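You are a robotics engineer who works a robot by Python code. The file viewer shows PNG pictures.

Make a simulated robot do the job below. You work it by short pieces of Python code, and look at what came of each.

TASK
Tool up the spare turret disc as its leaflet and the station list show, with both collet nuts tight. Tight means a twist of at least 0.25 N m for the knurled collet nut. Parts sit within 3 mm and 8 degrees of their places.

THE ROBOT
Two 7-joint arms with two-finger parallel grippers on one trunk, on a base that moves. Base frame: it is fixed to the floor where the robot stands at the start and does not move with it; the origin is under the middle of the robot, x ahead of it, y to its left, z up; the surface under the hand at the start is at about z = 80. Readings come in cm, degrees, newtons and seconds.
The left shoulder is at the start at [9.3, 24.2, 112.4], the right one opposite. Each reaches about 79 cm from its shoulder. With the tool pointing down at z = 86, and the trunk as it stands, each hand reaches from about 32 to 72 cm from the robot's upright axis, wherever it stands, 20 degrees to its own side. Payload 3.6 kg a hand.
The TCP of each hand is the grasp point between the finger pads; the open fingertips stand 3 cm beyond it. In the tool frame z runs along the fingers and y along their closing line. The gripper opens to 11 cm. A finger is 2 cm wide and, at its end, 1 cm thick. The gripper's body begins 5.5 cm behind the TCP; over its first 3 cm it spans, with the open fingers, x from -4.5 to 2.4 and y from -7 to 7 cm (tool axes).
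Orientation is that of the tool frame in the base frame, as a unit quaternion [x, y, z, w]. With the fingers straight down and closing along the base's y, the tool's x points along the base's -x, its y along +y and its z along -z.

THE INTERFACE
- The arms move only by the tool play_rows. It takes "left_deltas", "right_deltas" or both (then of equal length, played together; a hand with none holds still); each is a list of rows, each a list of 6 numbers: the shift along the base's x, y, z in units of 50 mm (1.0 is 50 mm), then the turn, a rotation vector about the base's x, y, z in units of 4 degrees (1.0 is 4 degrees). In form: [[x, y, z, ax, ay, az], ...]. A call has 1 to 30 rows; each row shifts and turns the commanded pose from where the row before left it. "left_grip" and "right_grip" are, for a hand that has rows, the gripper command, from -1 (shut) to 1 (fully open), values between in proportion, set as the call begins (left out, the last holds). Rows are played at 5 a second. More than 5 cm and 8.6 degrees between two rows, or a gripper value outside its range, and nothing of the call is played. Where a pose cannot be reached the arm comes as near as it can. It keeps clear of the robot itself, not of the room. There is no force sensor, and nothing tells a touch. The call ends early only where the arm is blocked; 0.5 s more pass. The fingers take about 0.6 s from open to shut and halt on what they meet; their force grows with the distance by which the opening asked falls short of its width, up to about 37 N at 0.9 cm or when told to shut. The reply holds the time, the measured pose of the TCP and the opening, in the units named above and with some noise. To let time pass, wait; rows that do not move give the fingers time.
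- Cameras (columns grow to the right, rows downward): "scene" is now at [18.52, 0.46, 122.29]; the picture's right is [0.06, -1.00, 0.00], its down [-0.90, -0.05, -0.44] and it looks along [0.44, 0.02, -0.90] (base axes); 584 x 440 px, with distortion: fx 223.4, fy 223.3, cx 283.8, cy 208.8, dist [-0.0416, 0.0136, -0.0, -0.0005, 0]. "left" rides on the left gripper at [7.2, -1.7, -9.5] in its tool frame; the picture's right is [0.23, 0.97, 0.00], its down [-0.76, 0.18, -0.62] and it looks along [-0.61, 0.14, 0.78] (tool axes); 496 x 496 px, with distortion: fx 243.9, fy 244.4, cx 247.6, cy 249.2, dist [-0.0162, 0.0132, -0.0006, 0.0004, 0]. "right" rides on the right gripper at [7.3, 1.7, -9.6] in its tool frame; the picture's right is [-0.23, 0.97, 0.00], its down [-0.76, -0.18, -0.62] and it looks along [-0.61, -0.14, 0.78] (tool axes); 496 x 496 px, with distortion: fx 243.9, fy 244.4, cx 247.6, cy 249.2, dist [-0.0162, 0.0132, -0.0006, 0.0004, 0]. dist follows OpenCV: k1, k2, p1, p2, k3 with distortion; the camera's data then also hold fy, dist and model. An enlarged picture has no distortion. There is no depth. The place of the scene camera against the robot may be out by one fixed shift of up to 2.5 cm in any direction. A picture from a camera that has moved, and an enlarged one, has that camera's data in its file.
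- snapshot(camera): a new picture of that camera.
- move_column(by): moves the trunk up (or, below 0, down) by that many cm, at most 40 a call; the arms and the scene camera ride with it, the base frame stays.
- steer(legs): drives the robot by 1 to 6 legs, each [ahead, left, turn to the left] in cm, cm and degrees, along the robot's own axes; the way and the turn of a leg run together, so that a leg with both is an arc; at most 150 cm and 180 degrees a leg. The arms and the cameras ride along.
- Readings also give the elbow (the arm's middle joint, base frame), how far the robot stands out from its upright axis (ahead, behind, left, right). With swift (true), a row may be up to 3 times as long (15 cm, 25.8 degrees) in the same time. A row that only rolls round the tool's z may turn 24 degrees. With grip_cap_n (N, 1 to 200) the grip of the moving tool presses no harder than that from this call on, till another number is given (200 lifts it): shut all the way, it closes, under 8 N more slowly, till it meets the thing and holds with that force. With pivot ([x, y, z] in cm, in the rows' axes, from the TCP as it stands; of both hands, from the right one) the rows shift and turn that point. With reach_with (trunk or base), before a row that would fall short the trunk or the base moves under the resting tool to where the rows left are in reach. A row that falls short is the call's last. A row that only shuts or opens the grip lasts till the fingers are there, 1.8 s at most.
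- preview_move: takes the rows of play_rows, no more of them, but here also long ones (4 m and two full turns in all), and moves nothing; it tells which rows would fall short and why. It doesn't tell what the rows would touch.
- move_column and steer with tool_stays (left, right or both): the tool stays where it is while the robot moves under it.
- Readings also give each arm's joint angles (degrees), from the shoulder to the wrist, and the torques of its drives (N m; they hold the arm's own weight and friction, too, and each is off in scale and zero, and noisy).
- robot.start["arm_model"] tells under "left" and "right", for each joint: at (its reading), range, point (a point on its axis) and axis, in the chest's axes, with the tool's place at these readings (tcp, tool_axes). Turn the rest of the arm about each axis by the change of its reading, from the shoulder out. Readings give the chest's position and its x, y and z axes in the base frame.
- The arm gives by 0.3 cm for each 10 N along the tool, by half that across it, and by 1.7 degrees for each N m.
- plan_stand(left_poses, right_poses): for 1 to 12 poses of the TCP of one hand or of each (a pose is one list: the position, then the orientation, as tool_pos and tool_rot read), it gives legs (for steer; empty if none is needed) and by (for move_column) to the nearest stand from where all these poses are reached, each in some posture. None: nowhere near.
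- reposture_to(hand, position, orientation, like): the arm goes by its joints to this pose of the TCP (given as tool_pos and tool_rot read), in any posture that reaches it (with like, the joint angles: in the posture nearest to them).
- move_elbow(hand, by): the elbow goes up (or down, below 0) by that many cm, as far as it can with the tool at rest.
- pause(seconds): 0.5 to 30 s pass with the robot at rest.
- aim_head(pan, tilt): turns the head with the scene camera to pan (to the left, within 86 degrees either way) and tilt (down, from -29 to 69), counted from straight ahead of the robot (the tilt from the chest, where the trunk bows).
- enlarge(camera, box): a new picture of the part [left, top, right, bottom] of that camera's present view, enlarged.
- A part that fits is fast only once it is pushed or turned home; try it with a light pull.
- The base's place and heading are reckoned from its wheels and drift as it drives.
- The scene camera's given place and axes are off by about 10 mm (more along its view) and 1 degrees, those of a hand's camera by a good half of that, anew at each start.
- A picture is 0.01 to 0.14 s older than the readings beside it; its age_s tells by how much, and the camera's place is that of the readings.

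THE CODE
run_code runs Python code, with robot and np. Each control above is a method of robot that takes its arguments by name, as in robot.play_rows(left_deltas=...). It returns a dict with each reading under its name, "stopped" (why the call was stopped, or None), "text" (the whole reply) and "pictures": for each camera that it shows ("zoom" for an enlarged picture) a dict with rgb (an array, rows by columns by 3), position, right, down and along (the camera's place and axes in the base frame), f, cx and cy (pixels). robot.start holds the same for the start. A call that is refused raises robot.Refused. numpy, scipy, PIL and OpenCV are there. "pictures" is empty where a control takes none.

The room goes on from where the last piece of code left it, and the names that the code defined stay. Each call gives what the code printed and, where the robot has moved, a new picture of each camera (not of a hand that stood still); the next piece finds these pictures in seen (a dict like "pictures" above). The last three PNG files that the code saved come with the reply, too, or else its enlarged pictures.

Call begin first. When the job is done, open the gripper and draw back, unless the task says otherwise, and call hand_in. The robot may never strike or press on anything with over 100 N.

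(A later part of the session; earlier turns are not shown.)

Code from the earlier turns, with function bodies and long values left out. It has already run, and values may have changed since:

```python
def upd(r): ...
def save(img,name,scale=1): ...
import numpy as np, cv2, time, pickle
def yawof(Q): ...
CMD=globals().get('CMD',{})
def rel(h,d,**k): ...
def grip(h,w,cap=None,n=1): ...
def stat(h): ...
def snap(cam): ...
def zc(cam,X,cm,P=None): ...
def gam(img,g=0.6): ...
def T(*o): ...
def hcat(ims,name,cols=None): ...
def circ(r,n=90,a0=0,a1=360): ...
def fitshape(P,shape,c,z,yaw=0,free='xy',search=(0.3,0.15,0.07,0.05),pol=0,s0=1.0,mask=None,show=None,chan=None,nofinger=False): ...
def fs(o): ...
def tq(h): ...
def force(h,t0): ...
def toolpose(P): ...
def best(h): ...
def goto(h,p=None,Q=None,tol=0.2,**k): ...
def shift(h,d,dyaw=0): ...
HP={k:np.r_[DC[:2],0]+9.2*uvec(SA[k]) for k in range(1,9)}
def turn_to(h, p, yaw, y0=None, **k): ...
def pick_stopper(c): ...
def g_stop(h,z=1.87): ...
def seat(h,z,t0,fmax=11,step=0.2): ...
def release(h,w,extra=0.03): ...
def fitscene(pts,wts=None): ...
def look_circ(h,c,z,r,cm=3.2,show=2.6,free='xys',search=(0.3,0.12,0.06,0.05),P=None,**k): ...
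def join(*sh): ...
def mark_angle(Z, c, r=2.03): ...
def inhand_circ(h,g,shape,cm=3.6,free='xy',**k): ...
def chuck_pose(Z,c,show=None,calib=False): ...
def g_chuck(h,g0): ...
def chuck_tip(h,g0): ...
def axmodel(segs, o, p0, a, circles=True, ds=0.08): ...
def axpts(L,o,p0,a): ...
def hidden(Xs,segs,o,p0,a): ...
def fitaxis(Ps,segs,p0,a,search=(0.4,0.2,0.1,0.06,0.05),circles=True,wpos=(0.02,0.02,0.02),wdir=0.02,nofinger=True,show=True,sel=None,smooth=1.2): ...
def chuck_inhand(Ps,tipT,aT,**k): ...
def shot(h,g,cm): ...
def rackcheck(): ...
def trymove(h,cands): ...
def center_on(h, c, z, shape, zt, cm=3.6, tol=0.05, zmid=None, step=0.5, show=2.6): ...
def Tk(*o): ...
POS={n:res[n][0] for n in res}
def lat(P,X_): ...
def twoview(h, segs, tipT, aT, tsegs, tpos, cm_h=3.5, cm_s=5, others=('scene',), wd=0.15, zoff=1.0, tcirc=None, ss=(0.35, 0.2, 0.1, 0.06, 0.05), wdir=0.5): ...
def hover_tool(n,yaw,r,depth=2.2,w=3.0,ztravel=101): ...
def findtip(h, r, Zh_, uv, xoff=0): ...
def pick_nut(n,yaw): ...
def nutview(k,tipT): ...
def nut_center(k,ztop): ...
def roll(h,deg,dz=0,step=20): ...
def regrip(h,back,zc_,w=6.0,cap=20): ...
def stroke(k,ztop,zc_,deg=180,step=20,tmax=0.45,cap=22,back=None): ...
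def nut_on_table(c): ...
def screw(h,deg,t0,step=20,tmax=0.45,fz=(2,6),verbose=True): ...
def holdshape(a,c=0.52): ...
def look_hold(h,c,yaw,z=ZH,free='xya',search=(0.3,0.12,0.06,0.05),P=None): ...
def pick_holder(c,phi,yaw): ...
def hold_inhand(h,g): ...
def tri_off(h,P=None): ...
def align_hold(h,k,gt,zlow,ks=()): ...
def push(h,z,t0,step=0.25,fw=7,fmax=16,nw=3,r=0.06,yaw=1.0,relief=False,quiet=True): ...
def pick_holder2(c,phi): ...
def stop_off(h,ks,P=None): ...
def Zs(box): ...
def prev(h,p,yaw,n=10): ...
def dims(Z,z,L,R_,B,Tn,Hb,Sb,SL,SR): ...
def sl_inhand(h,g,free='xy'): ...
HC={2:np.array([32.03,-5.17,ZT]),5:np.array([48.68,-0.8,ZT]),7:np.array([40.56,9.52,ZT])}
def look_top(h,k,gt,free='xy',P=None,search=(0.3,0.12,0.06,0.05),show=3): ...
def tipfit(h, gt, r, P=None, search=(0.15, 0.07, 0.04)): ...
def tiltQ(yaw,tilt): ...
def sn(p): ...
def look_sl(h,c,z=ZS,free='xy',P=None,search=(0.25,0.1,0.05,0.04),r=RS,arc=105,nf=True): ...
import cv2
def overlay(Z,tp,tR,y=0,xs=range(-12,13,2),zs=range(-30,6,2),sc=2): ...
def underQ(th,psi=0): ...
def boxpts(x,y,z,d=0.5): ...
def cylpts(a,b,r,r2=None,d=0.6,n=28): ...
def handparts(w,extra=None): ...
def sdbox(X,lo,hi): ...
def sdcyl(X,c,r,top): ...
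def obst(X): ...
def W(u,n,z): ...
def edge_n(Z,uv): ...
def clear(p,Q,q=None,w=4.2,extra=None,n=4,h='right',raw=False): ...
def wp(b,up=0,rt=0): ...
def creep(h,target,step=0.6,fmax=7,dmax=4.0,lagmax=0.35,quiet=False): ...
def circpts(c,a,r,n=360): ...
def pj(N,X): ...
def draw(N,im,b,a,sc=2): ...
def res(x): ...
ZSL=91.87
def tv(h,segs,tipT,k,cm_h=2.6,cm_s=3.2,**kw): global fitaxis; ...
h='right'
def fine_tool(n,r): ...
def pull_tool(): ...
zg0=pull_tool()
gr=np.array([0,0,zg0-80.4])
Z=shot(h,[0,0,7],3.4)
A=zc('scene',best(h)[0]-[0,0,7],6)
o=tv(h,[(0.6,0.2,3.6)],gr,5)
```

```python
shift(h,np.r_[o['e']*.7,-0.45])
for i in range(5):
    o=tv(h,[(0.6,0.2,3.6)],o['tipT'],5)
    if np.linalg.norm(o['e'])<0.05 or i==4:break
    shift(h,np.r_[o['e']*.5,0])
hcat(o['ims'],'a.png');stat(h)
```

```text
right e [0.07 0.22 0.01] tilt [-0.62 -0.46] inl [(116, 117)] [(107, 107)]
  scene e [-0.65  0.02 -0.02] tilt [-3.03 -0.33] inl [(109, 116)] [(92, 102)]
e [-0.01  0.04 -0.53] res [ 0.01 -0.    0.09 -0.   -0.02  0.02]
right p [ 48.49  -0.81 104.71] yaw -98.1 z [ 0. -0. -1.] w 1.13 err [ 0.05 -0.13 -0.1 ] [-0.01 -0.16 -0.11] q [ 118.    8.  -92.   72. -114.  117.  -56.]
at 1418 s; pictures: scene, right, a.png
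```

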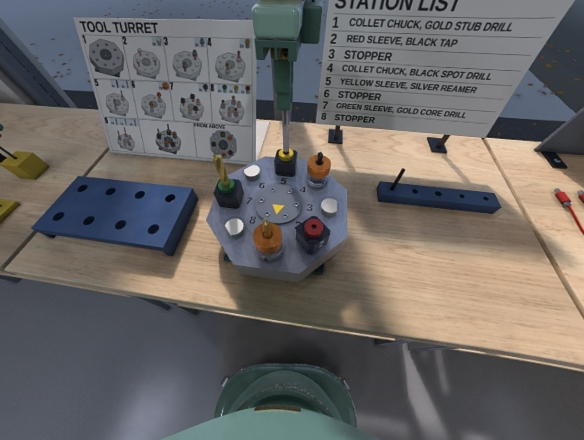

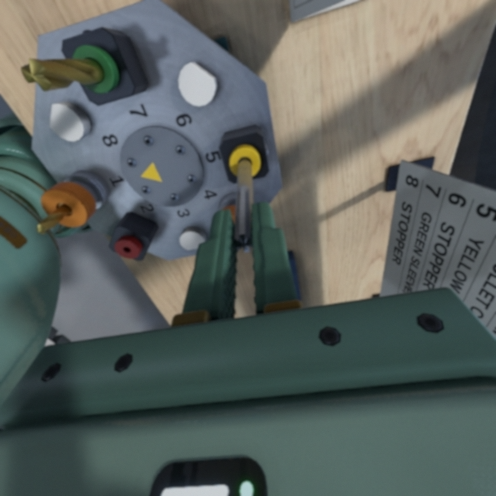

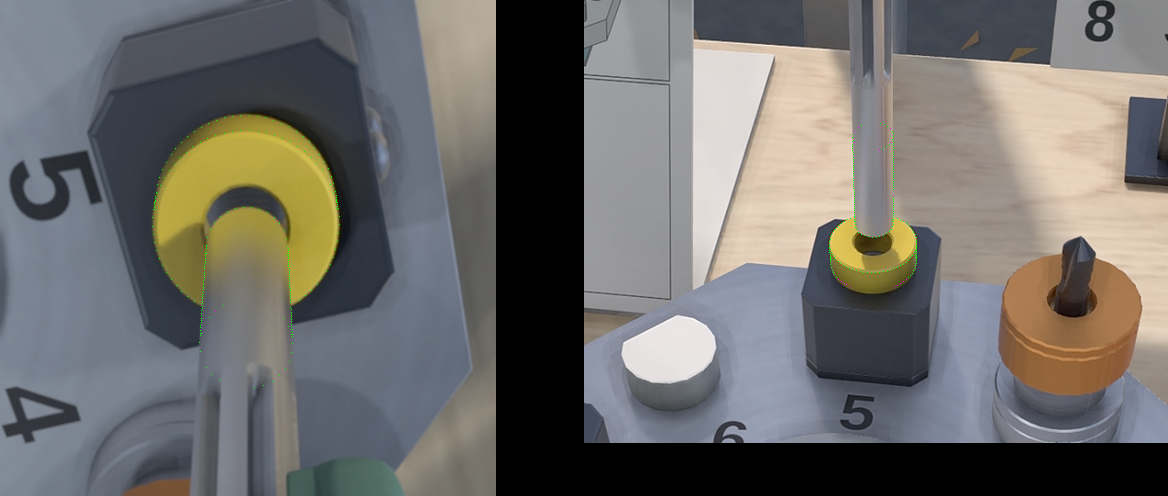

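```python
shift(h,[0,0.03,0]);t0=tq(h)
r=push(h,87.85+gr[2]+0.5,t0,step=0.2,fw=4,fmax=7,nw=2,r=0.06,yaw=0,quiet=False);print(r);stat(h)
Z=shot(h,[0,0,6],4);A=zc('scene',HC[5]+[0,0,3],5);hcat([gam(Z['rgb']),gam(A['rgb'])],'a.png',2)
```

```text
cmd 104.81 z 104.77 F [0. 0. 0.]
cmd 104.61 z 104.56 F [0. 2. 1.]
cmd 104.41 z 104.39 F [0. 1. 2.]
cmd 104.21 z 104.25 F [0. 1. 2.]
cmd 104.01 z 104.05 F [-0. -1.  2.]
cmd 103.81 z 103.83 F [-0. -0.  2.]
cmd 103.61 z 103.59 F [1. 0. 1.]
cmd 103.41 z 103.45 F [-0. -0.  1.]
cmd 103.21 z 103.20 F [1. 2. 1.]
cmd 103.01 z 103.03 F [1. 2. 1.]
cmd 102.81 z 102.90 F [1. 2. 2.]
cmd 102.61 z 102.70 F [-1. -0.  1.]
cmd 102.41 z 102.46 F [1. 1. 2.]
cmd 102.21 z 102.24 F [1. 0. 1.]
cmd 102.01 z 102.02 F [1. 1. 1.]
cmd 101.81 z 101.87 F [2. 1. 1.]
cmd 101.61 z 101.71 F [ 0. -1.  0.]
cmd 101.41 z 101.55 F [ 0. -1.  1.]
cmd 101.21 z 101.31 F [-0. -2.  2.]
cmd 101.01 z 101.02 F [2. 2. 2.]
cmd 100.81 z 100.81 F [ 0. -1. -0.]
cmd 100.61 z 100.71 F [1. 1. 1.]
cmd 100.54 z 100.61 F [2. 1. 2.]
True
right p [ 48.54  -0.64 100.5 ] yaw -98.1 z [ 0.01 -0.   -1.  ] w 1.13 err [ 0.1   0.01 -0.04] [-0.02 -0.32 -0.11] q [ 114.    9.  -93.   76. -116.  112.  -52.]
at 1430 s; pictures: scene, right, a.png
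```

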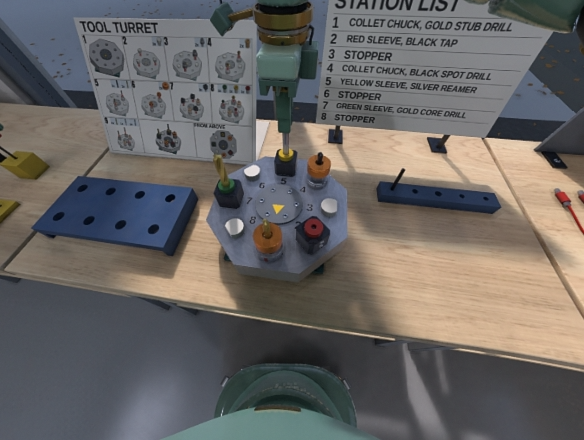

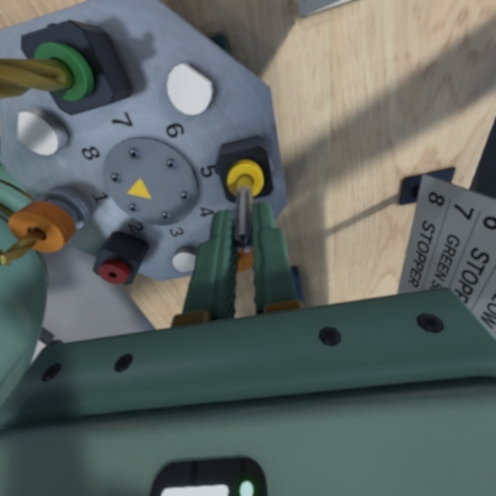

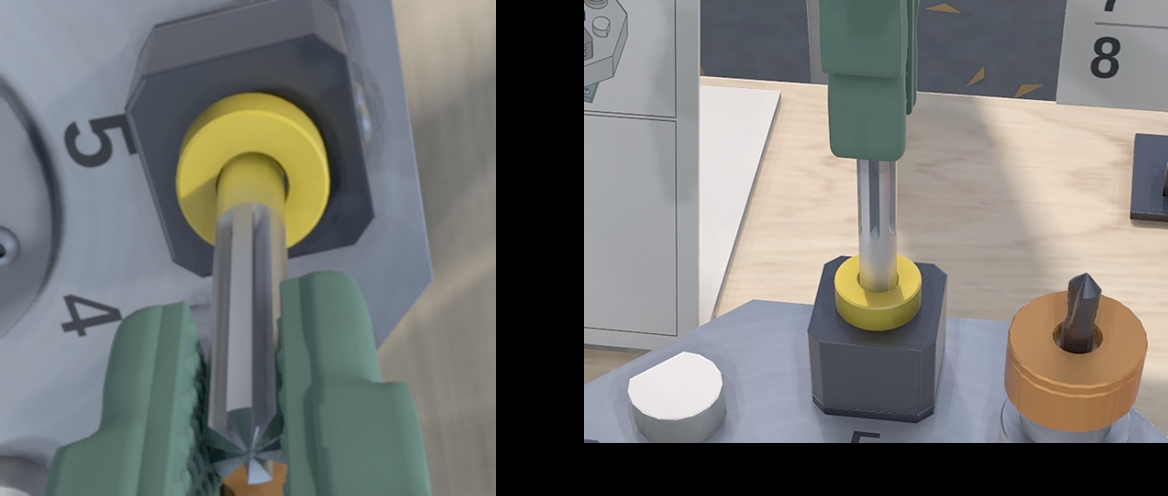

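```python
r=push(h,87.85+gr[2]-0.8,t0,step=0.15,fw=8,fmax=8,nw=0,quiet=False);stat(h);zb=best(h)[0][2];print(zb,87.85+gr[2])
assert zb<87.85+gr[2]+0.3 and not r
print(release(h,3.2))
rel(h,[0,0,4],v=1.0);rel(h,[0,0,4],v=2.0)
goto(h,[47,-24.5,107],v=2.5)
B=zc('scene',HC[5]+[0,0,3],6)
f,Z=hover_tool('tap',-98,0.4,depth=2.2,w=3.0,ztravel=101);fine_tool('tap',0.4);stat(h)
A=zc('scene',[47,-24.5,86],5);hcat([gam(B['rgb']),gam(Z['rgb']),gam(A['rgb'])],'a.png',3)
```

```text
cmd 100.54 z 100.61 F [2. 1. 2.]
cmd 100.39 z 100.45 F [2. 1. 1.]
cmd 100.24 z 100.26 F [ 2. -0.  1.]
cmd 100.09 z 100.18 F [ 1. -1.  1.]
cmd 99.94 z 100.24 F [-0. -1.  4.]
cmd 99.79 z 100.18 F [2. 1. 9.]
right p [ 48.47  -0.72 100.19] yaw -98.2 z [ 0.01  0.   -1.  ] w 1.13 err [ 0.03 -0.07  0.4 ] [ 0.14 -0.33 -0.19] q [ 113.    9.  -93.   76. -116.  112.  -52.]
100.18075554476154 100.04488973924614
3.22
c [ 47.2  -24.28  82.92] yaw 81.8 s 1.000 inl 1.00 c3 [ 47.2  -24.28  82.92] e [0.11 0.14]
cmd 89.74 z 89.78 lag 0.01 F [-2. -2. -1.]
free
c [ 47.16 -24.32  82.92] yaw 81.9 s 1.000 inl 0.72 c3 [ 47.16 -24.32  82.92] e [-0.18 -0.06]
c [ 47.19 -24.29  82.92] yaw 81.9 s 1.000 inl 1.00 c3 [ 47.19 -24.29  82.92] e [-0.    0.03]
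c [ 47.19 -24.29  82.92] yaw 81.9 s 1.000 inl 1.00 c3 [ 47.19 -24.29  82.92] e [-0.    0.03]
right p [ 47.21 -24.32  89.79] yaw -98.1 z [ 0.   -0.01 -1.  ] w 3.0 err [0.29 0.13 0.05] [-0.33 -0.14 -0.11] q [ 105.   46. -100.   98. -120.   99.  -60.]
at 1448 s; pictures: scene, right, a.png
```

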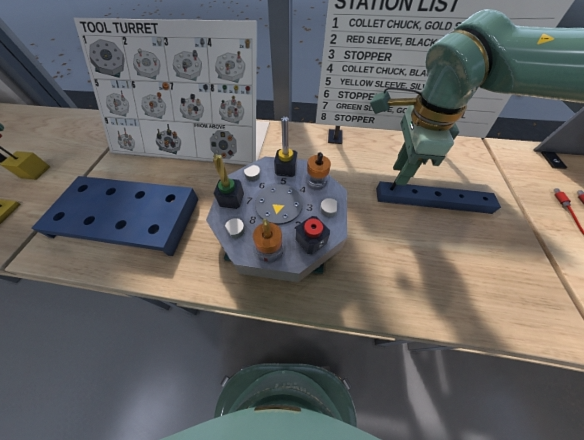

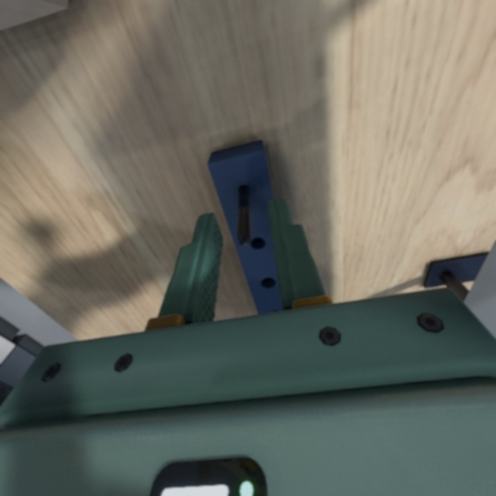

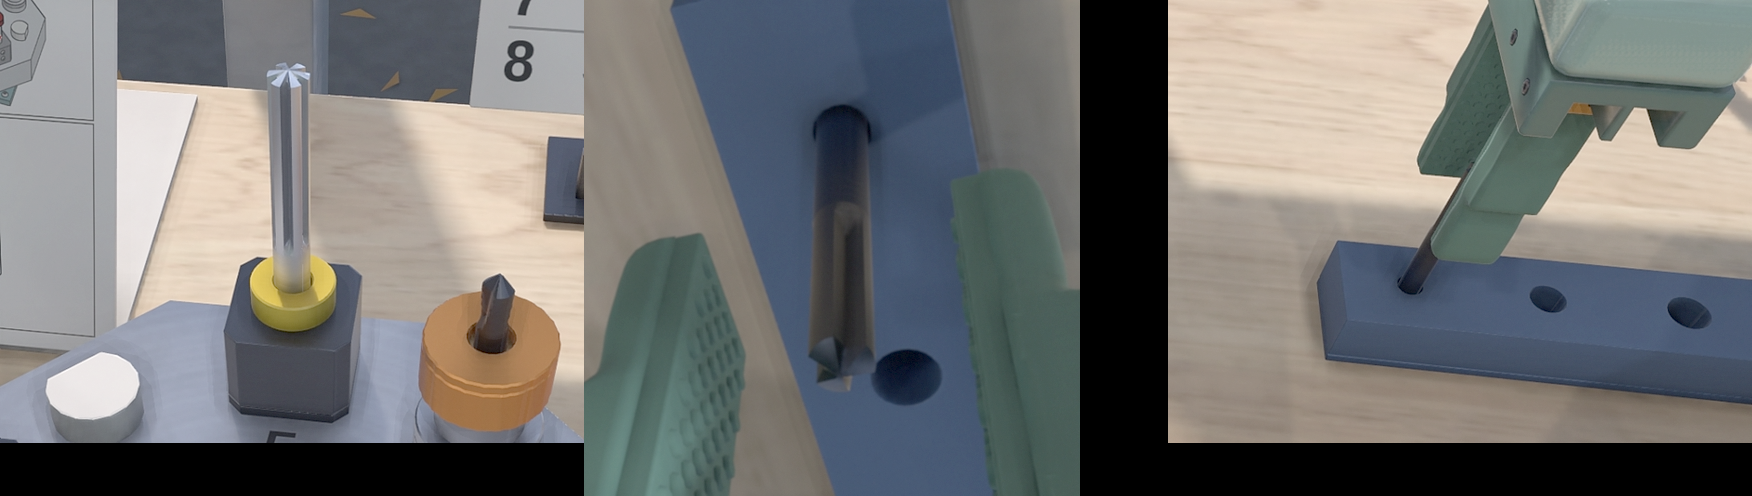

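```python
zg0=pull_tool();gp=np.array([0,0,zg0-80.35]);print(gp)
goto(h,[47.1,-24.4,107],v=2);turn_to(h,[HC[2][0],HC[2][1],107],-106,v=2.0);goto(h,[HC[2][0],HC[2][1],ZSL+gp[2]+1.1],v=1.2);stat(h)
o=tv(h,[(0.4,0.2,3.2)],gp,2,cm_h=2.3,cm_s=2.8)
print({k:v for k,v in o.items() if k!='ims'});hcat(o['ims'],'a.png')
```

```text
w 0.65
[ 2.  2. -1.]
[ 3.  2. -1.]
[-0.  1. -1.]
[-2.  0. -0.]
right p [ 47.11 -24.56  94.47] yaw -98.2 z [-0.   -0.01 -1.  ] w 0.65 err [ 0.19 -0.11  0.03] [-0.39  0.27 -0.19] q [ 111.   47.  -99.   99. -118.  105.  -64.]
[0.   0.   9.43]
right p [ 32.18  -5.02 102.43] yaw -106.0 z [-0. -0. -1.] w 0.65 err [0.15 0.15 0.03] [-0.23  0.11 -0.01] q [ 116.   23.  -85.  119. -112.  114.  -15.]
  right e [ 0.2   0.21 -0.26] tilt [0.9  0.65] inl [(94, 94)] [(111, 111)]
  scene e [-0.38  0.   -0.39] tilt [ 1.03 -1.31] inl [(93, 96)] [(113, 115)]
e [ 0.03 -0.07 -0.98] res [ 0.01 -0.02  0.12 -0.01 -0.03  0.01]
{'tipT': array([-0.14, -0.06,  9.82]), 'aT': array([ 0.01,  0.01, -1.  ]), 'e': array([ 0.03, -0.07]), 'gap': np.float64(0.9755962905490226)}
at 1462 s; pictures: scene, right, a.png
```

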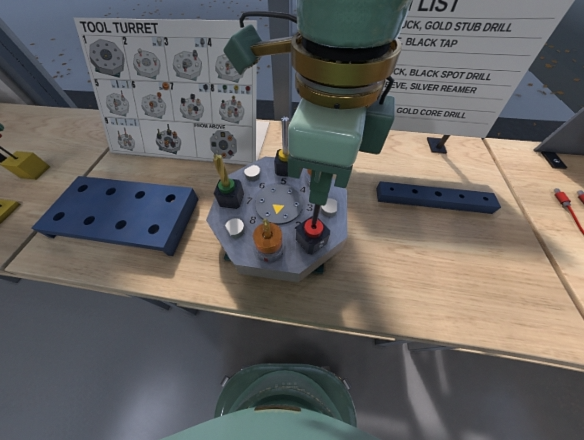

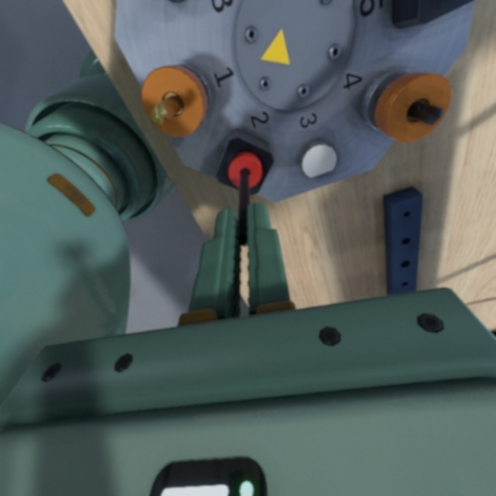

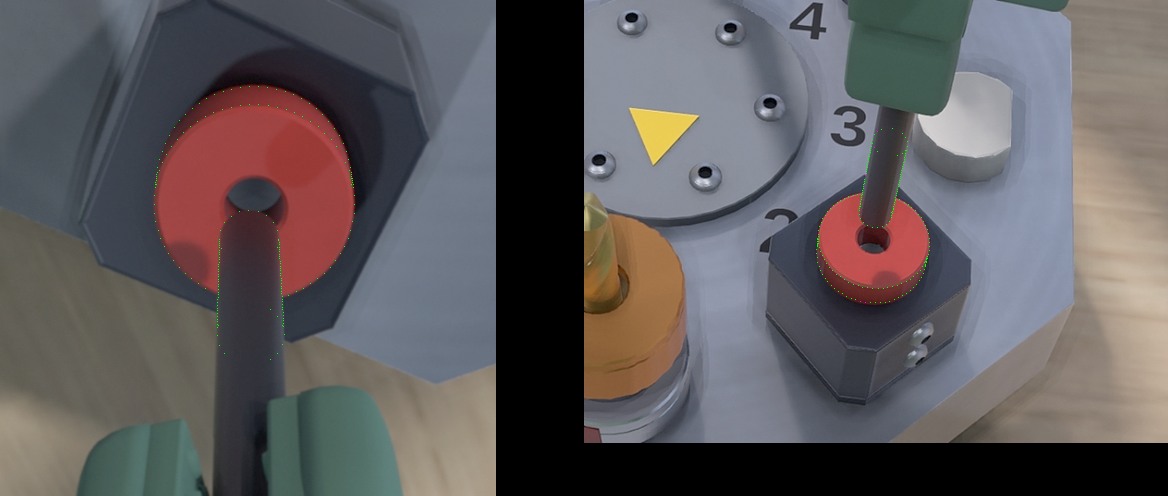

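```python
o=tv(h,[(0.35,0.15,3.2)],gp,2,cm_h=2.3,cm_s=2.8)
shift(h,np.r_[o['e']*.6,-0.55])
for i in range(5):
    o=tv(h,[(0.35,0.15,3.2)],o['tipT'],2,cm_h=2.3,cm_s=2.8)
    if np.linalg.norm(o['e'])<0.045 or i==4:break
    shift(h,np.r_[o['e']*.5,0])
hcat(o['ims'],'a.png');stat(h)
```

```text
right e [-0.12 -0.36 -1.82] tilt [2.84 4.12] inl [(93, 94)] [(111, 111)]
  scene e [ 0.48 -0.16 -1.79] tilt [-2.57 -0.36] inl [(87, 94)] [(113, 115)]
e [ 0.04 -0.09 -1.15] res [-0.01  0.02 -0.11  0.02  0.02 -0.02]
  right e [-0.1  -0.33 -1.53] tilt [1.57 2.23] inl [(93, 93)] [(111, 111)]
  scene e [-0.57 -0.51 -1.64] tilt [-2.98 -0.42] inl [(50, 59)] [(113, 115)]
e [-0.24 -0.56 -2.1 ] res [ 0.01 -0.02  0.1  -0.01 -0.02  0.01]
  right e [-0.17 -0.1  -1.73] tilt [0.8  0.95] inl [(89, 90)] [(111, 111)]
  scene e [-0.41 -0.25 -1.9 ] tilt [-2.09 -0.58] inl [(62, 65)] [(115, 115)]
e [-0.26 -0.26 -2.11] res [-0.   -0.02  0.06 -0.02 -0.01  0.01]
  right e [-0.14 -0.03 -1.67] tilt [0.51 0.67] inl [(91, 92)] [(111, 111)]
  scene e [-0.22 -0.19 -2.21] tilt [-3.56  0.7 ] inl [(62, 70)] [(111, 115)]
e [-0.24 -0.19 -2.12] res [ 0.01 -0.    0.07 -0.   -0.02 -0.  ]
  right e [-0.02  0.05 -1.79] tilt [0.47 0.67] inl [(92, 92)] [(112, 112)]
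  scene e [-0.19 -0.09 -2.25] tilt [-5.21  0.13] inl [(54, 59)] [(114, 115)]
e [-0.13 -0.11 -2.27] res [ 0.02  0.    0.08  0.   -0.03  0.  ]
  right e [ 0.03  0.11 -1.75] tilt [0.48 0.79] inl [(93, 93)] [(111, 111)]
  scene e [-0.25  0.01 -2.16] tilt [-6.46  0.8 ] inl [(49, 52)] [(114, 115)]
e [-0.09 -0.04 -2.29] res [ 0.03  0.02  0.09  0.02 -0.04  0.  ]
right p [ 31.81  -5.85 101.73] yaw -106.0 z [-0. -0. -1.] w 0.65 err [ 0.19 -0.07 -0.12] [-0.16  0.02 -0.01] q [ 115.   25.  -85.  121. -112.  114.  -15.]
at 1465 s; pictures: scene, right, a.png
```

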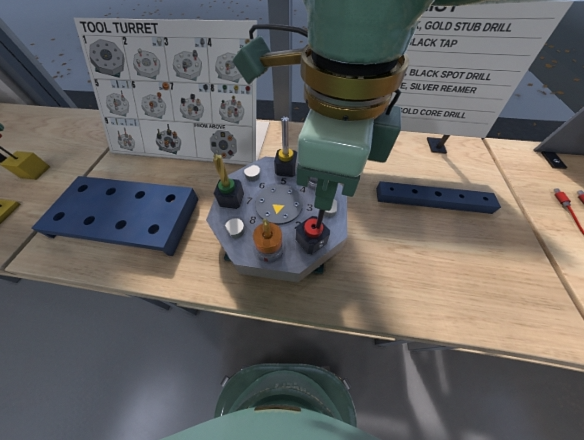

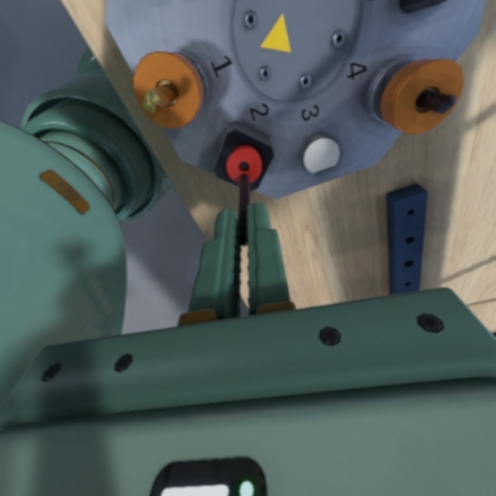

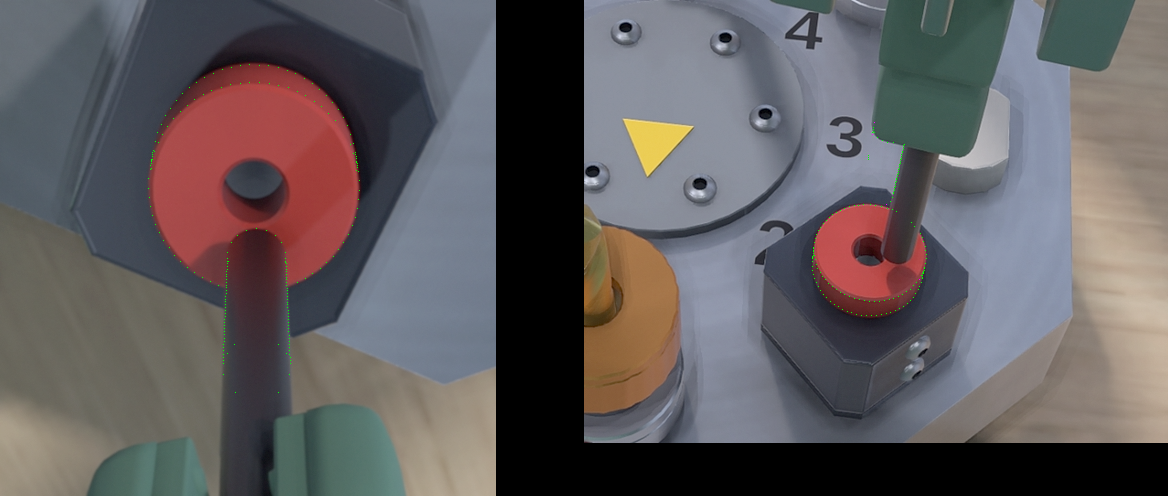

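```python
print(CMD[h][0]);shift(h,[0,0,0.3]);shift(h,np.r_[np.array([32.05,-5.23])-CMD[h][0][:2],0]);shift(h,[0,0,-0.25])
gp2=np.array([-0.08,-0.05,9.5])
o=tv(h,[(0.385,0.15,3.0)],gp2,2,cm_h=2.3,cm_s=2.8);print(o['tipT'])
hcat(o['ims'],'a.png');stat(h)
```

```text
[ 31.62  -5.78 101.85]
  right e [ 0.11  0.11 -0.21] tilt [0.35 0.01] inl [(93, 93)] [(111, 111)]
  scene e [-0.11  0.01 -0.33] tilt [-1.07 -0.79] inl [(92, 95)] [(115, 115)]
e [ 0.04 -0.01 -0.53] res [ 0.01 -0.01  0.05 -0.01 -0.01  0.  ]
[ 0.04 -0.01  9.33]
right p [ 32.12  -5.18 101.84] yaw -106.0 z [-0. -0. -1.] w 0.65 err [ 0.07  0.05 -0.06] [-0.23  0.11 -0.01] q [ 115.   24.  -85.  119. -112.  114.  -15.]
at 1466 s; pictures: scene, right, a.png
```

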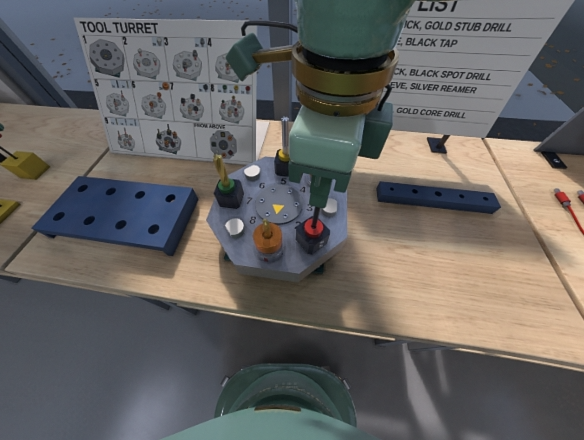

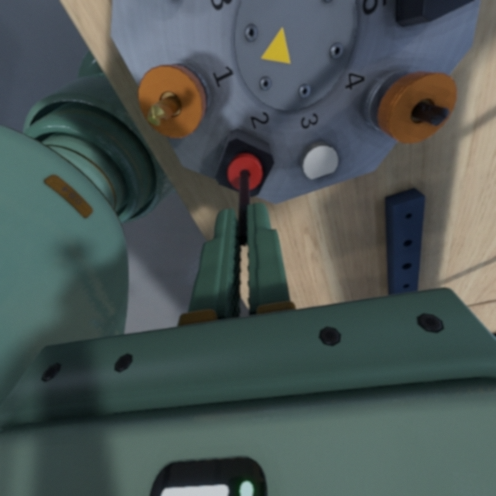

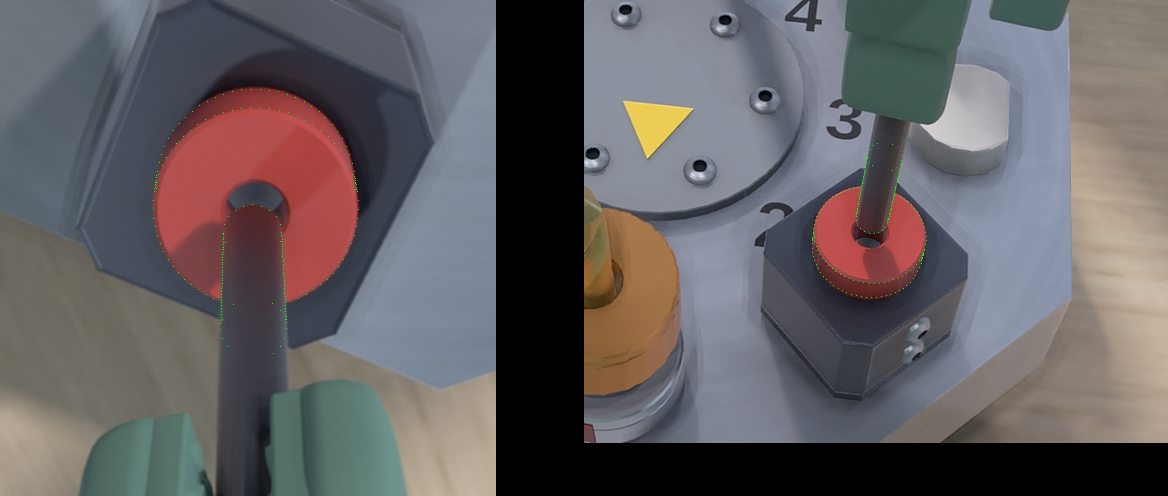

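```python
shift(h,[0.02,0,0]);t0=tq(h)
r=push(h,zg0+7.5+0.5,t0,step=0.2,fw=4,fmax=7,nw=2,r=0.06,yaw=0,quiet=False);print(r);stat(h)
Z=shot(h,[0,0,5],3.5);A=zc('scene',HC[2]+[0,0,3],4);hcat([gam(Z['rgb']),gam(A['rgb'])],'a.png',2)
```

```text
cmd 101.90 z 101.76 F [0. 0. 0.]
cmd 101.70 z 101.57 F [ 0. -0.  3.]
cmd 101.50 z 101.31 F [0. 1. 2.]
cmd 101.30 z 101.17 F [-0. -1.  2.]
cmd 101.10 z 101.04 F [-0. -1.  3.]
cmd 100.90 z 100.86 F [-2.  2.  2.]
cmd 100.70 z 100.67 F [1. 3. 3.]
cmd 100.50 z 100.46 F [-2.  0.  3.]
cmd 100.30 z 100.29 F [-2.  2.  2.]
cmd 100.10 z 100.08 F [-2.  2.  3.]
cmd 99.90 z 99.91 F [-1.  2.  2.]
cmd 99.70 z 99.73 F [-1.  2.  2.]
cmd 99.50 z 99.50 F [-0.  2.  2.]
cmd 99.30 z 99.24 F [-1.  1.  3.]
cmd 99.10 z 99.04 F [1. 4. 3.]
cmd 98.90 z 98.85 F [0. 1. 1.]
cmd 98.70 z 98.56 F [ 2. -0.  1.]
cmd 98.50 z 98.43 F [ 1. -0.  2.]
cmd 98.30 z 98.21 F [-0.  1.  3.]
cmd 98.10 z 98.09 F [0. 0. 3.]
cmd 97.90 z 97.95 F [-1. -0.  2.]
cmd 97.78 z 97.78 F [-0.  1.  3.]
True
right p [32.19 -5.17 97.84] yaw -106.1 z [-0.   -0.01 -1.  ] w 0.65 err [0.12 0.06 0.06] [-0.39  0.14 -0.1 ] q [ 111.   24.  -89.  121. -116.  110.  -12.]
at 1478 s; pictures: scene, right, a.png
```

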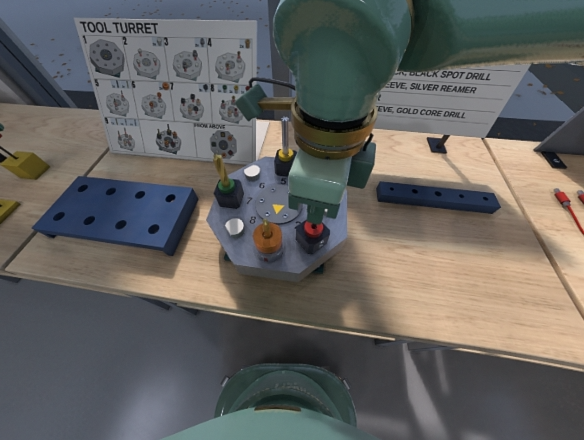

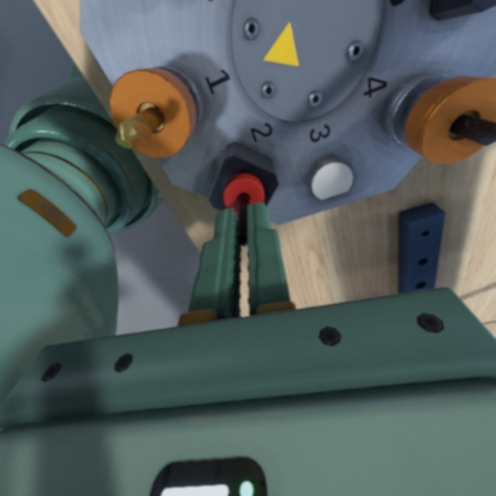

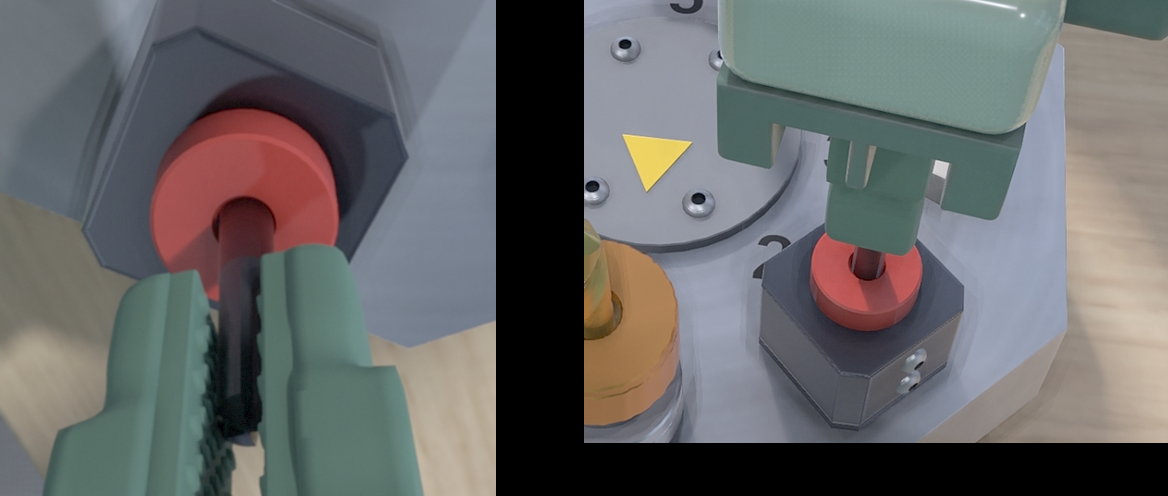

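```python
r=push(h,zg0+7.5-0.8,t0,step=0.15,fw=9,fmax=9,nw=0,quiet=False);stat(h);zb=best(h)[0][2];print(zb,zg0+7.5)
assert zb<zg0+7.5+0.3 and not r
print(release(h,3.0))
rel(h,[0,0,4],v=1.0);rel(h,[1,0,6],v=2.0)
turn_to(h,[39,-7,112],-100,v=2.0);stat(h)
P=snap(h);Zt=zc(h,[39.47,0.48,90],13,P)
turn_to(h,[38,-34,110],-130,v=2.5)
A=zc('scene',[39.47,0.48,91],15);L=Zs([175,112,255,166])
save(cv2.resize(gam(Zt['rgb']),None,fx=1.8,fy=1.8),'a.png');hcat([gam(A['rgb']),gam(Zs([140,115,250,168])['rgb'])],'b.png',2)
```

```text
cmd 97.78 z 97.78 F [-0.  1.  3.]
cmd 97.63 z 97.56 F [-0.  1.  2.]
cmd 97.48 z 97.38 F [-0.  1.  2.]
cmd 97.33 z 97.30 F [-1.  1.  4.]
cmd 97.18 z 97.30 F [-0.  1.  6.]
cmd 97.03 z 97.28 F [-0. -1.  9.]
cmd 96.88 z 97.23 F [ 0. -2. 17.]
right p [32.27 -5.19 97.21] yaw -106.1 z [-0.   -0.01 -1.  ] w 0.65 err [0.2  0.04 0.33] [-0.32  0.05 -0.1 ] q [ 110.   24.  -88.  121. -118.  110.  -12.]
97.2255572849491 97.2804823714219
2.97
right p [ 39.12  -6.92 112.03] yaw -99.8 z [ 0. -0. -1.] w 2.97 err [0.12 0.08 0.03] [-0.09 -0.07  0.18] q [ 129.   23.  -88.   98. -106.  123.  -46.]
at 1491 s; pictures: scene, right, a.png, b.png
```

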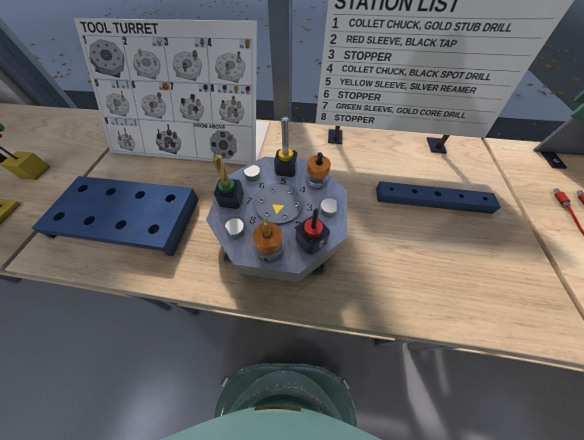

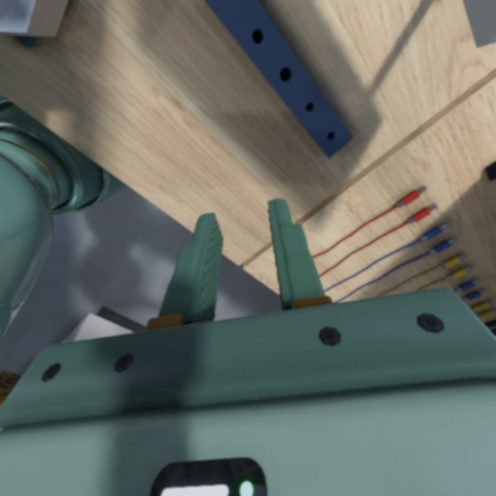

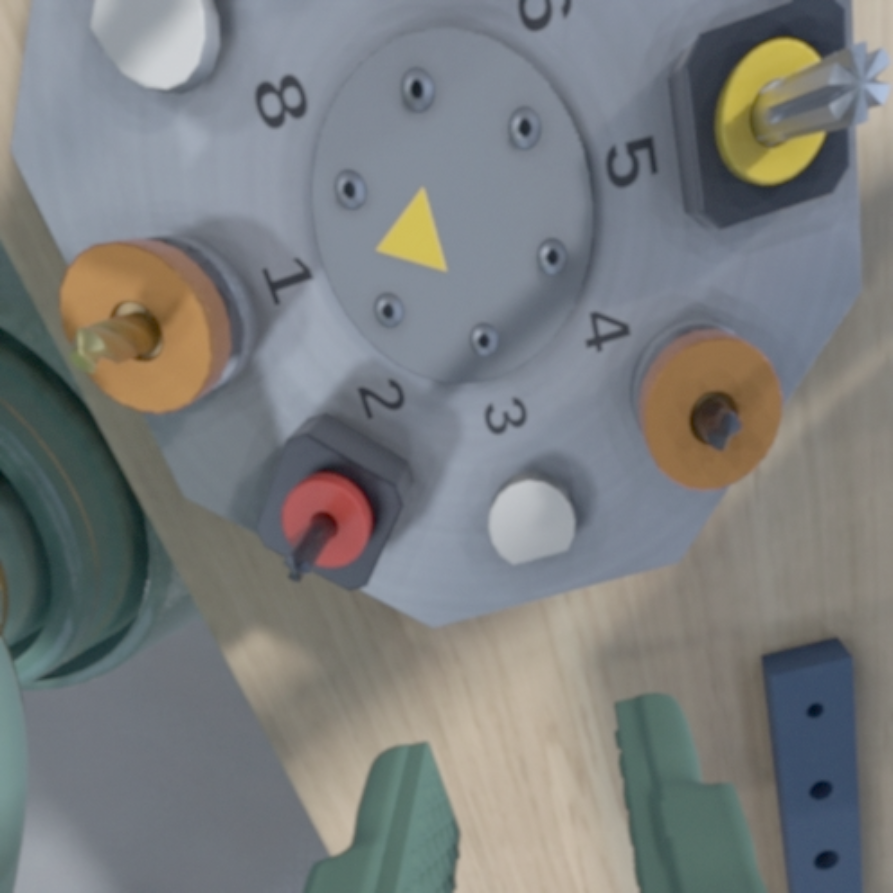

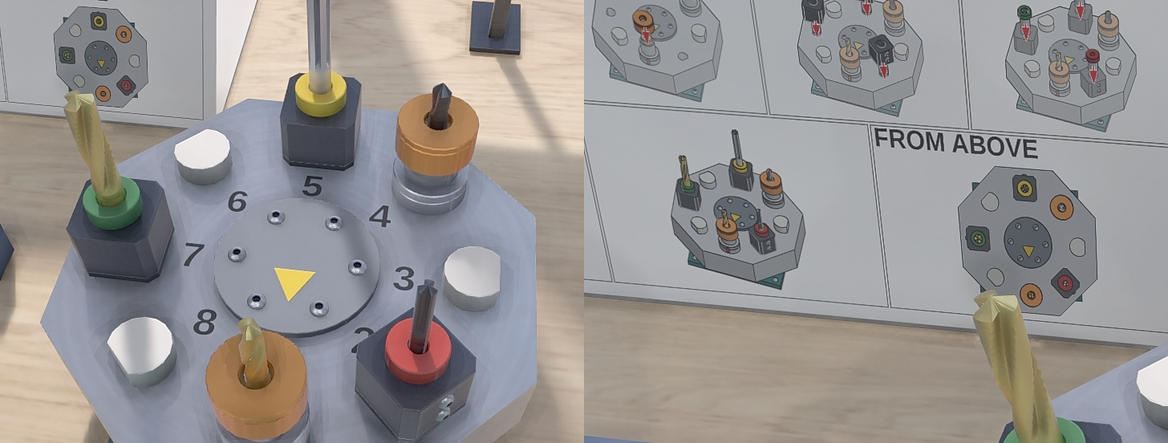

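```python
grip('right',8.0,cap=200);grip('left',8.0,cap=200)
Lf=Zs([150,124,192,158])
upd(robot.aim_head(pan=0,tilt=45))
ims=[gam(zc('scene',[HP[k][0],HP[k][1],91.0],5.5)['rgb']) for k in (1,2,4,5,7)]
hcat(ims+[gam(Lf['rgb'])],'a.png',3)
B=zc('scene',[64,-28,99],22);C=zc('scene',[39.47,0.48,91],17);hcat([B['rgb'],gam(C['rgb'])],'b.png',2)
for k,z in ((1,92.7),(4,92.7)):
    Z=zc('scene',[HP[k][0],HP[k][1],z],3);o=fitshape(Z,circ(2.1),np.r_[HP[k][:2],z],z,0,'xy',search=(0.3,0.12,0.06,0.05));print(k,fs(o),HP[k][:2])
stat('left');stat('right')
```

```text
1 c [30.27  1.64 92.7 ] yaw 0.0 s 1.000 inl 0.66 c3 [30.27  1.64 92.7 ] [30.36  1.71]
4 c [44.91 -6.79 92.7 ] yaw 0.0 s 1.000 inl 0.53 c3 [44.91 -6.79 92.7 ] [45.05 -6.84]
left p [ 35.99  34.   108.05] yaw -60.2 z [ 0. -0. -1.] w 8.01 err [-0.01  0.    0.05] [-0.06 -0.1  -0.16] q [ 138.   70. -102.  115.  158. -131.   34.]
right p [ 37.98 -33.9  109.97] yaw -130.1 z [-0.    0.01 -1.  ] w 8.04 err [-0.02  0.1  -0.03] [ 0.31  0.15 -0.1 ] q [ 138.   65. -101.  109. -118.  133.  -54.]
at 1494 s; pictures: scene, right, left, a.png, b.png
```

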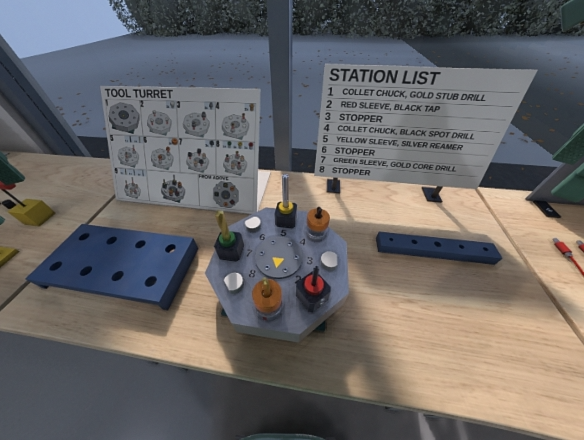

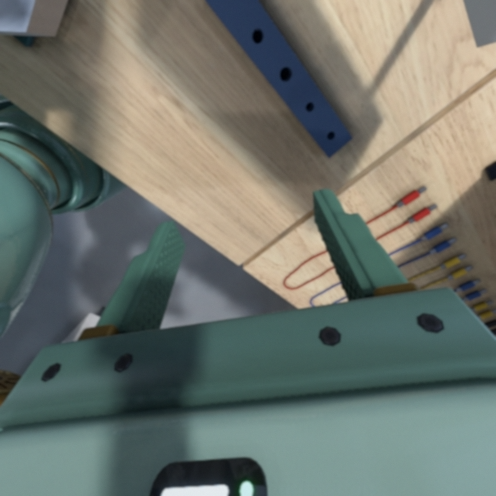

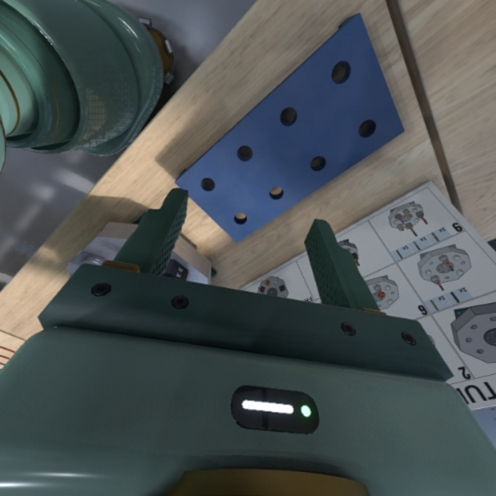

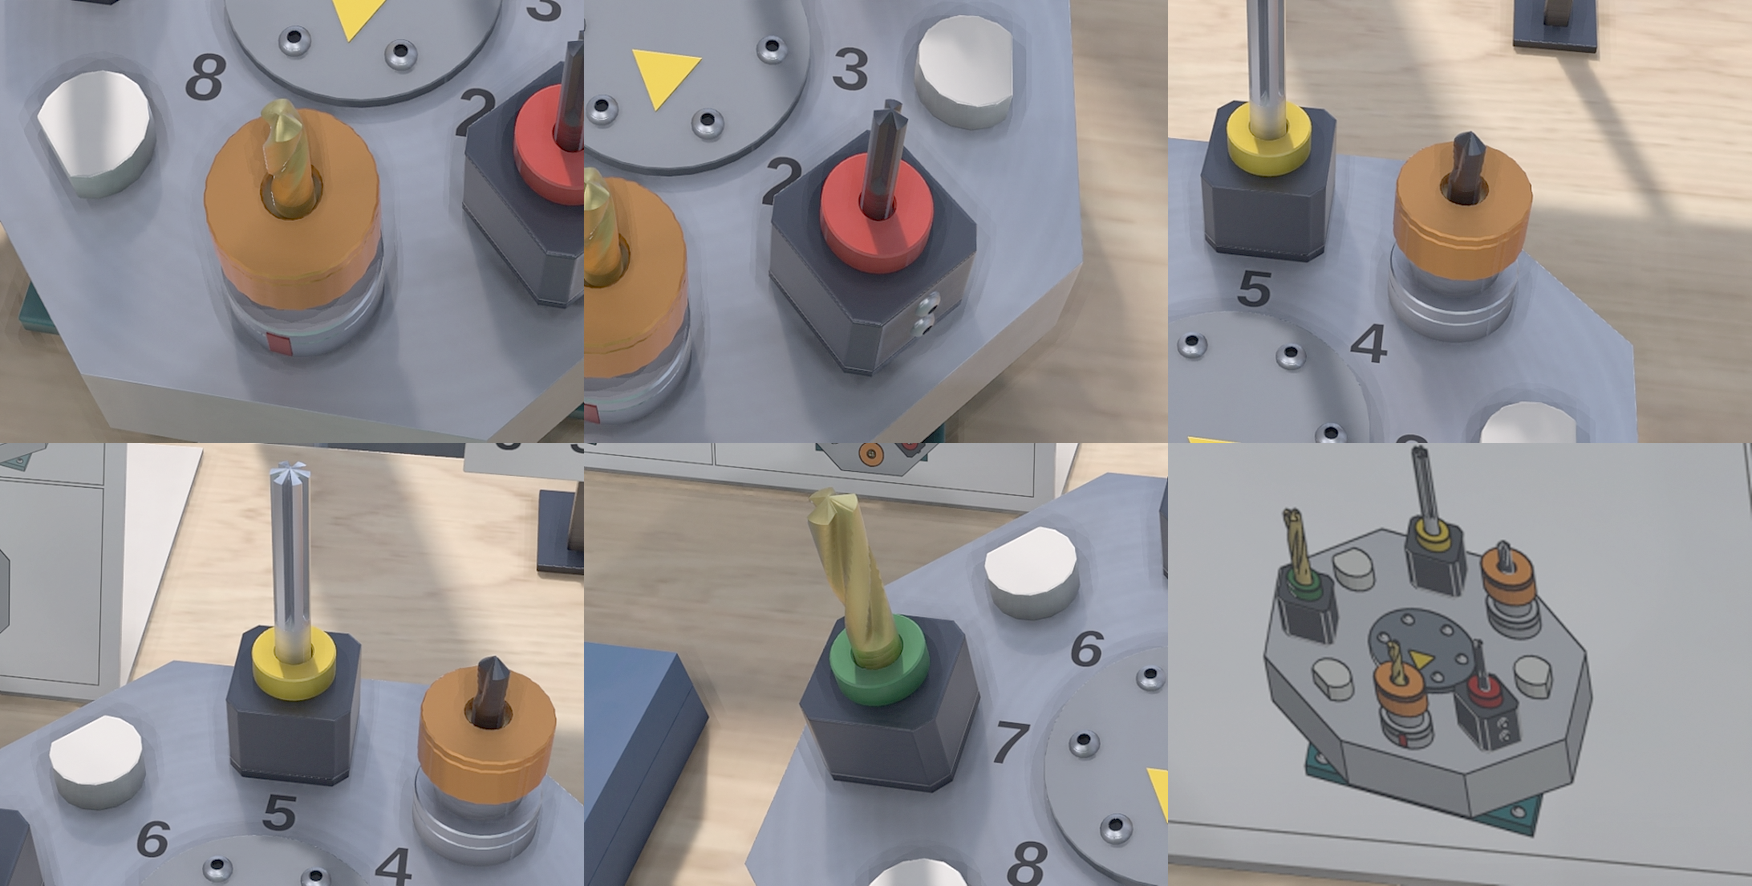

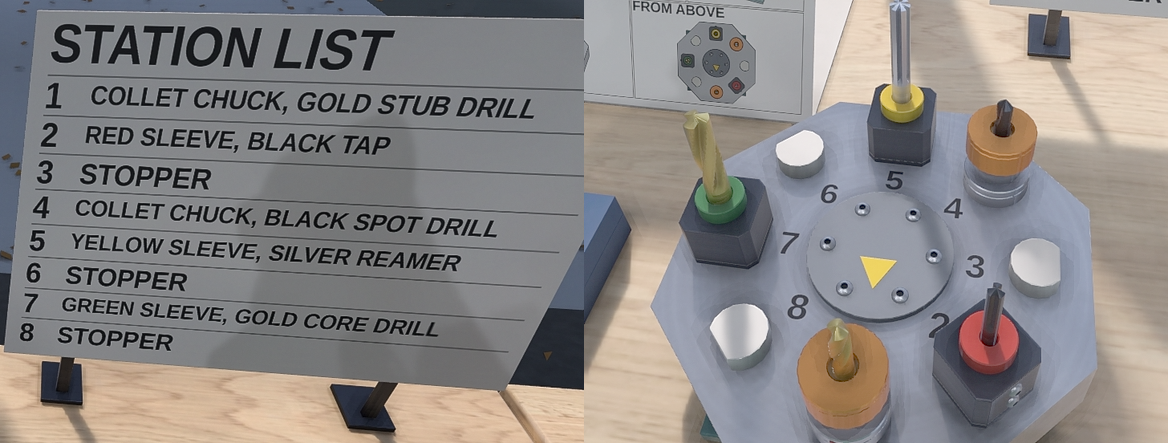

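Request:
hand_in()

```text
Handed in.
```

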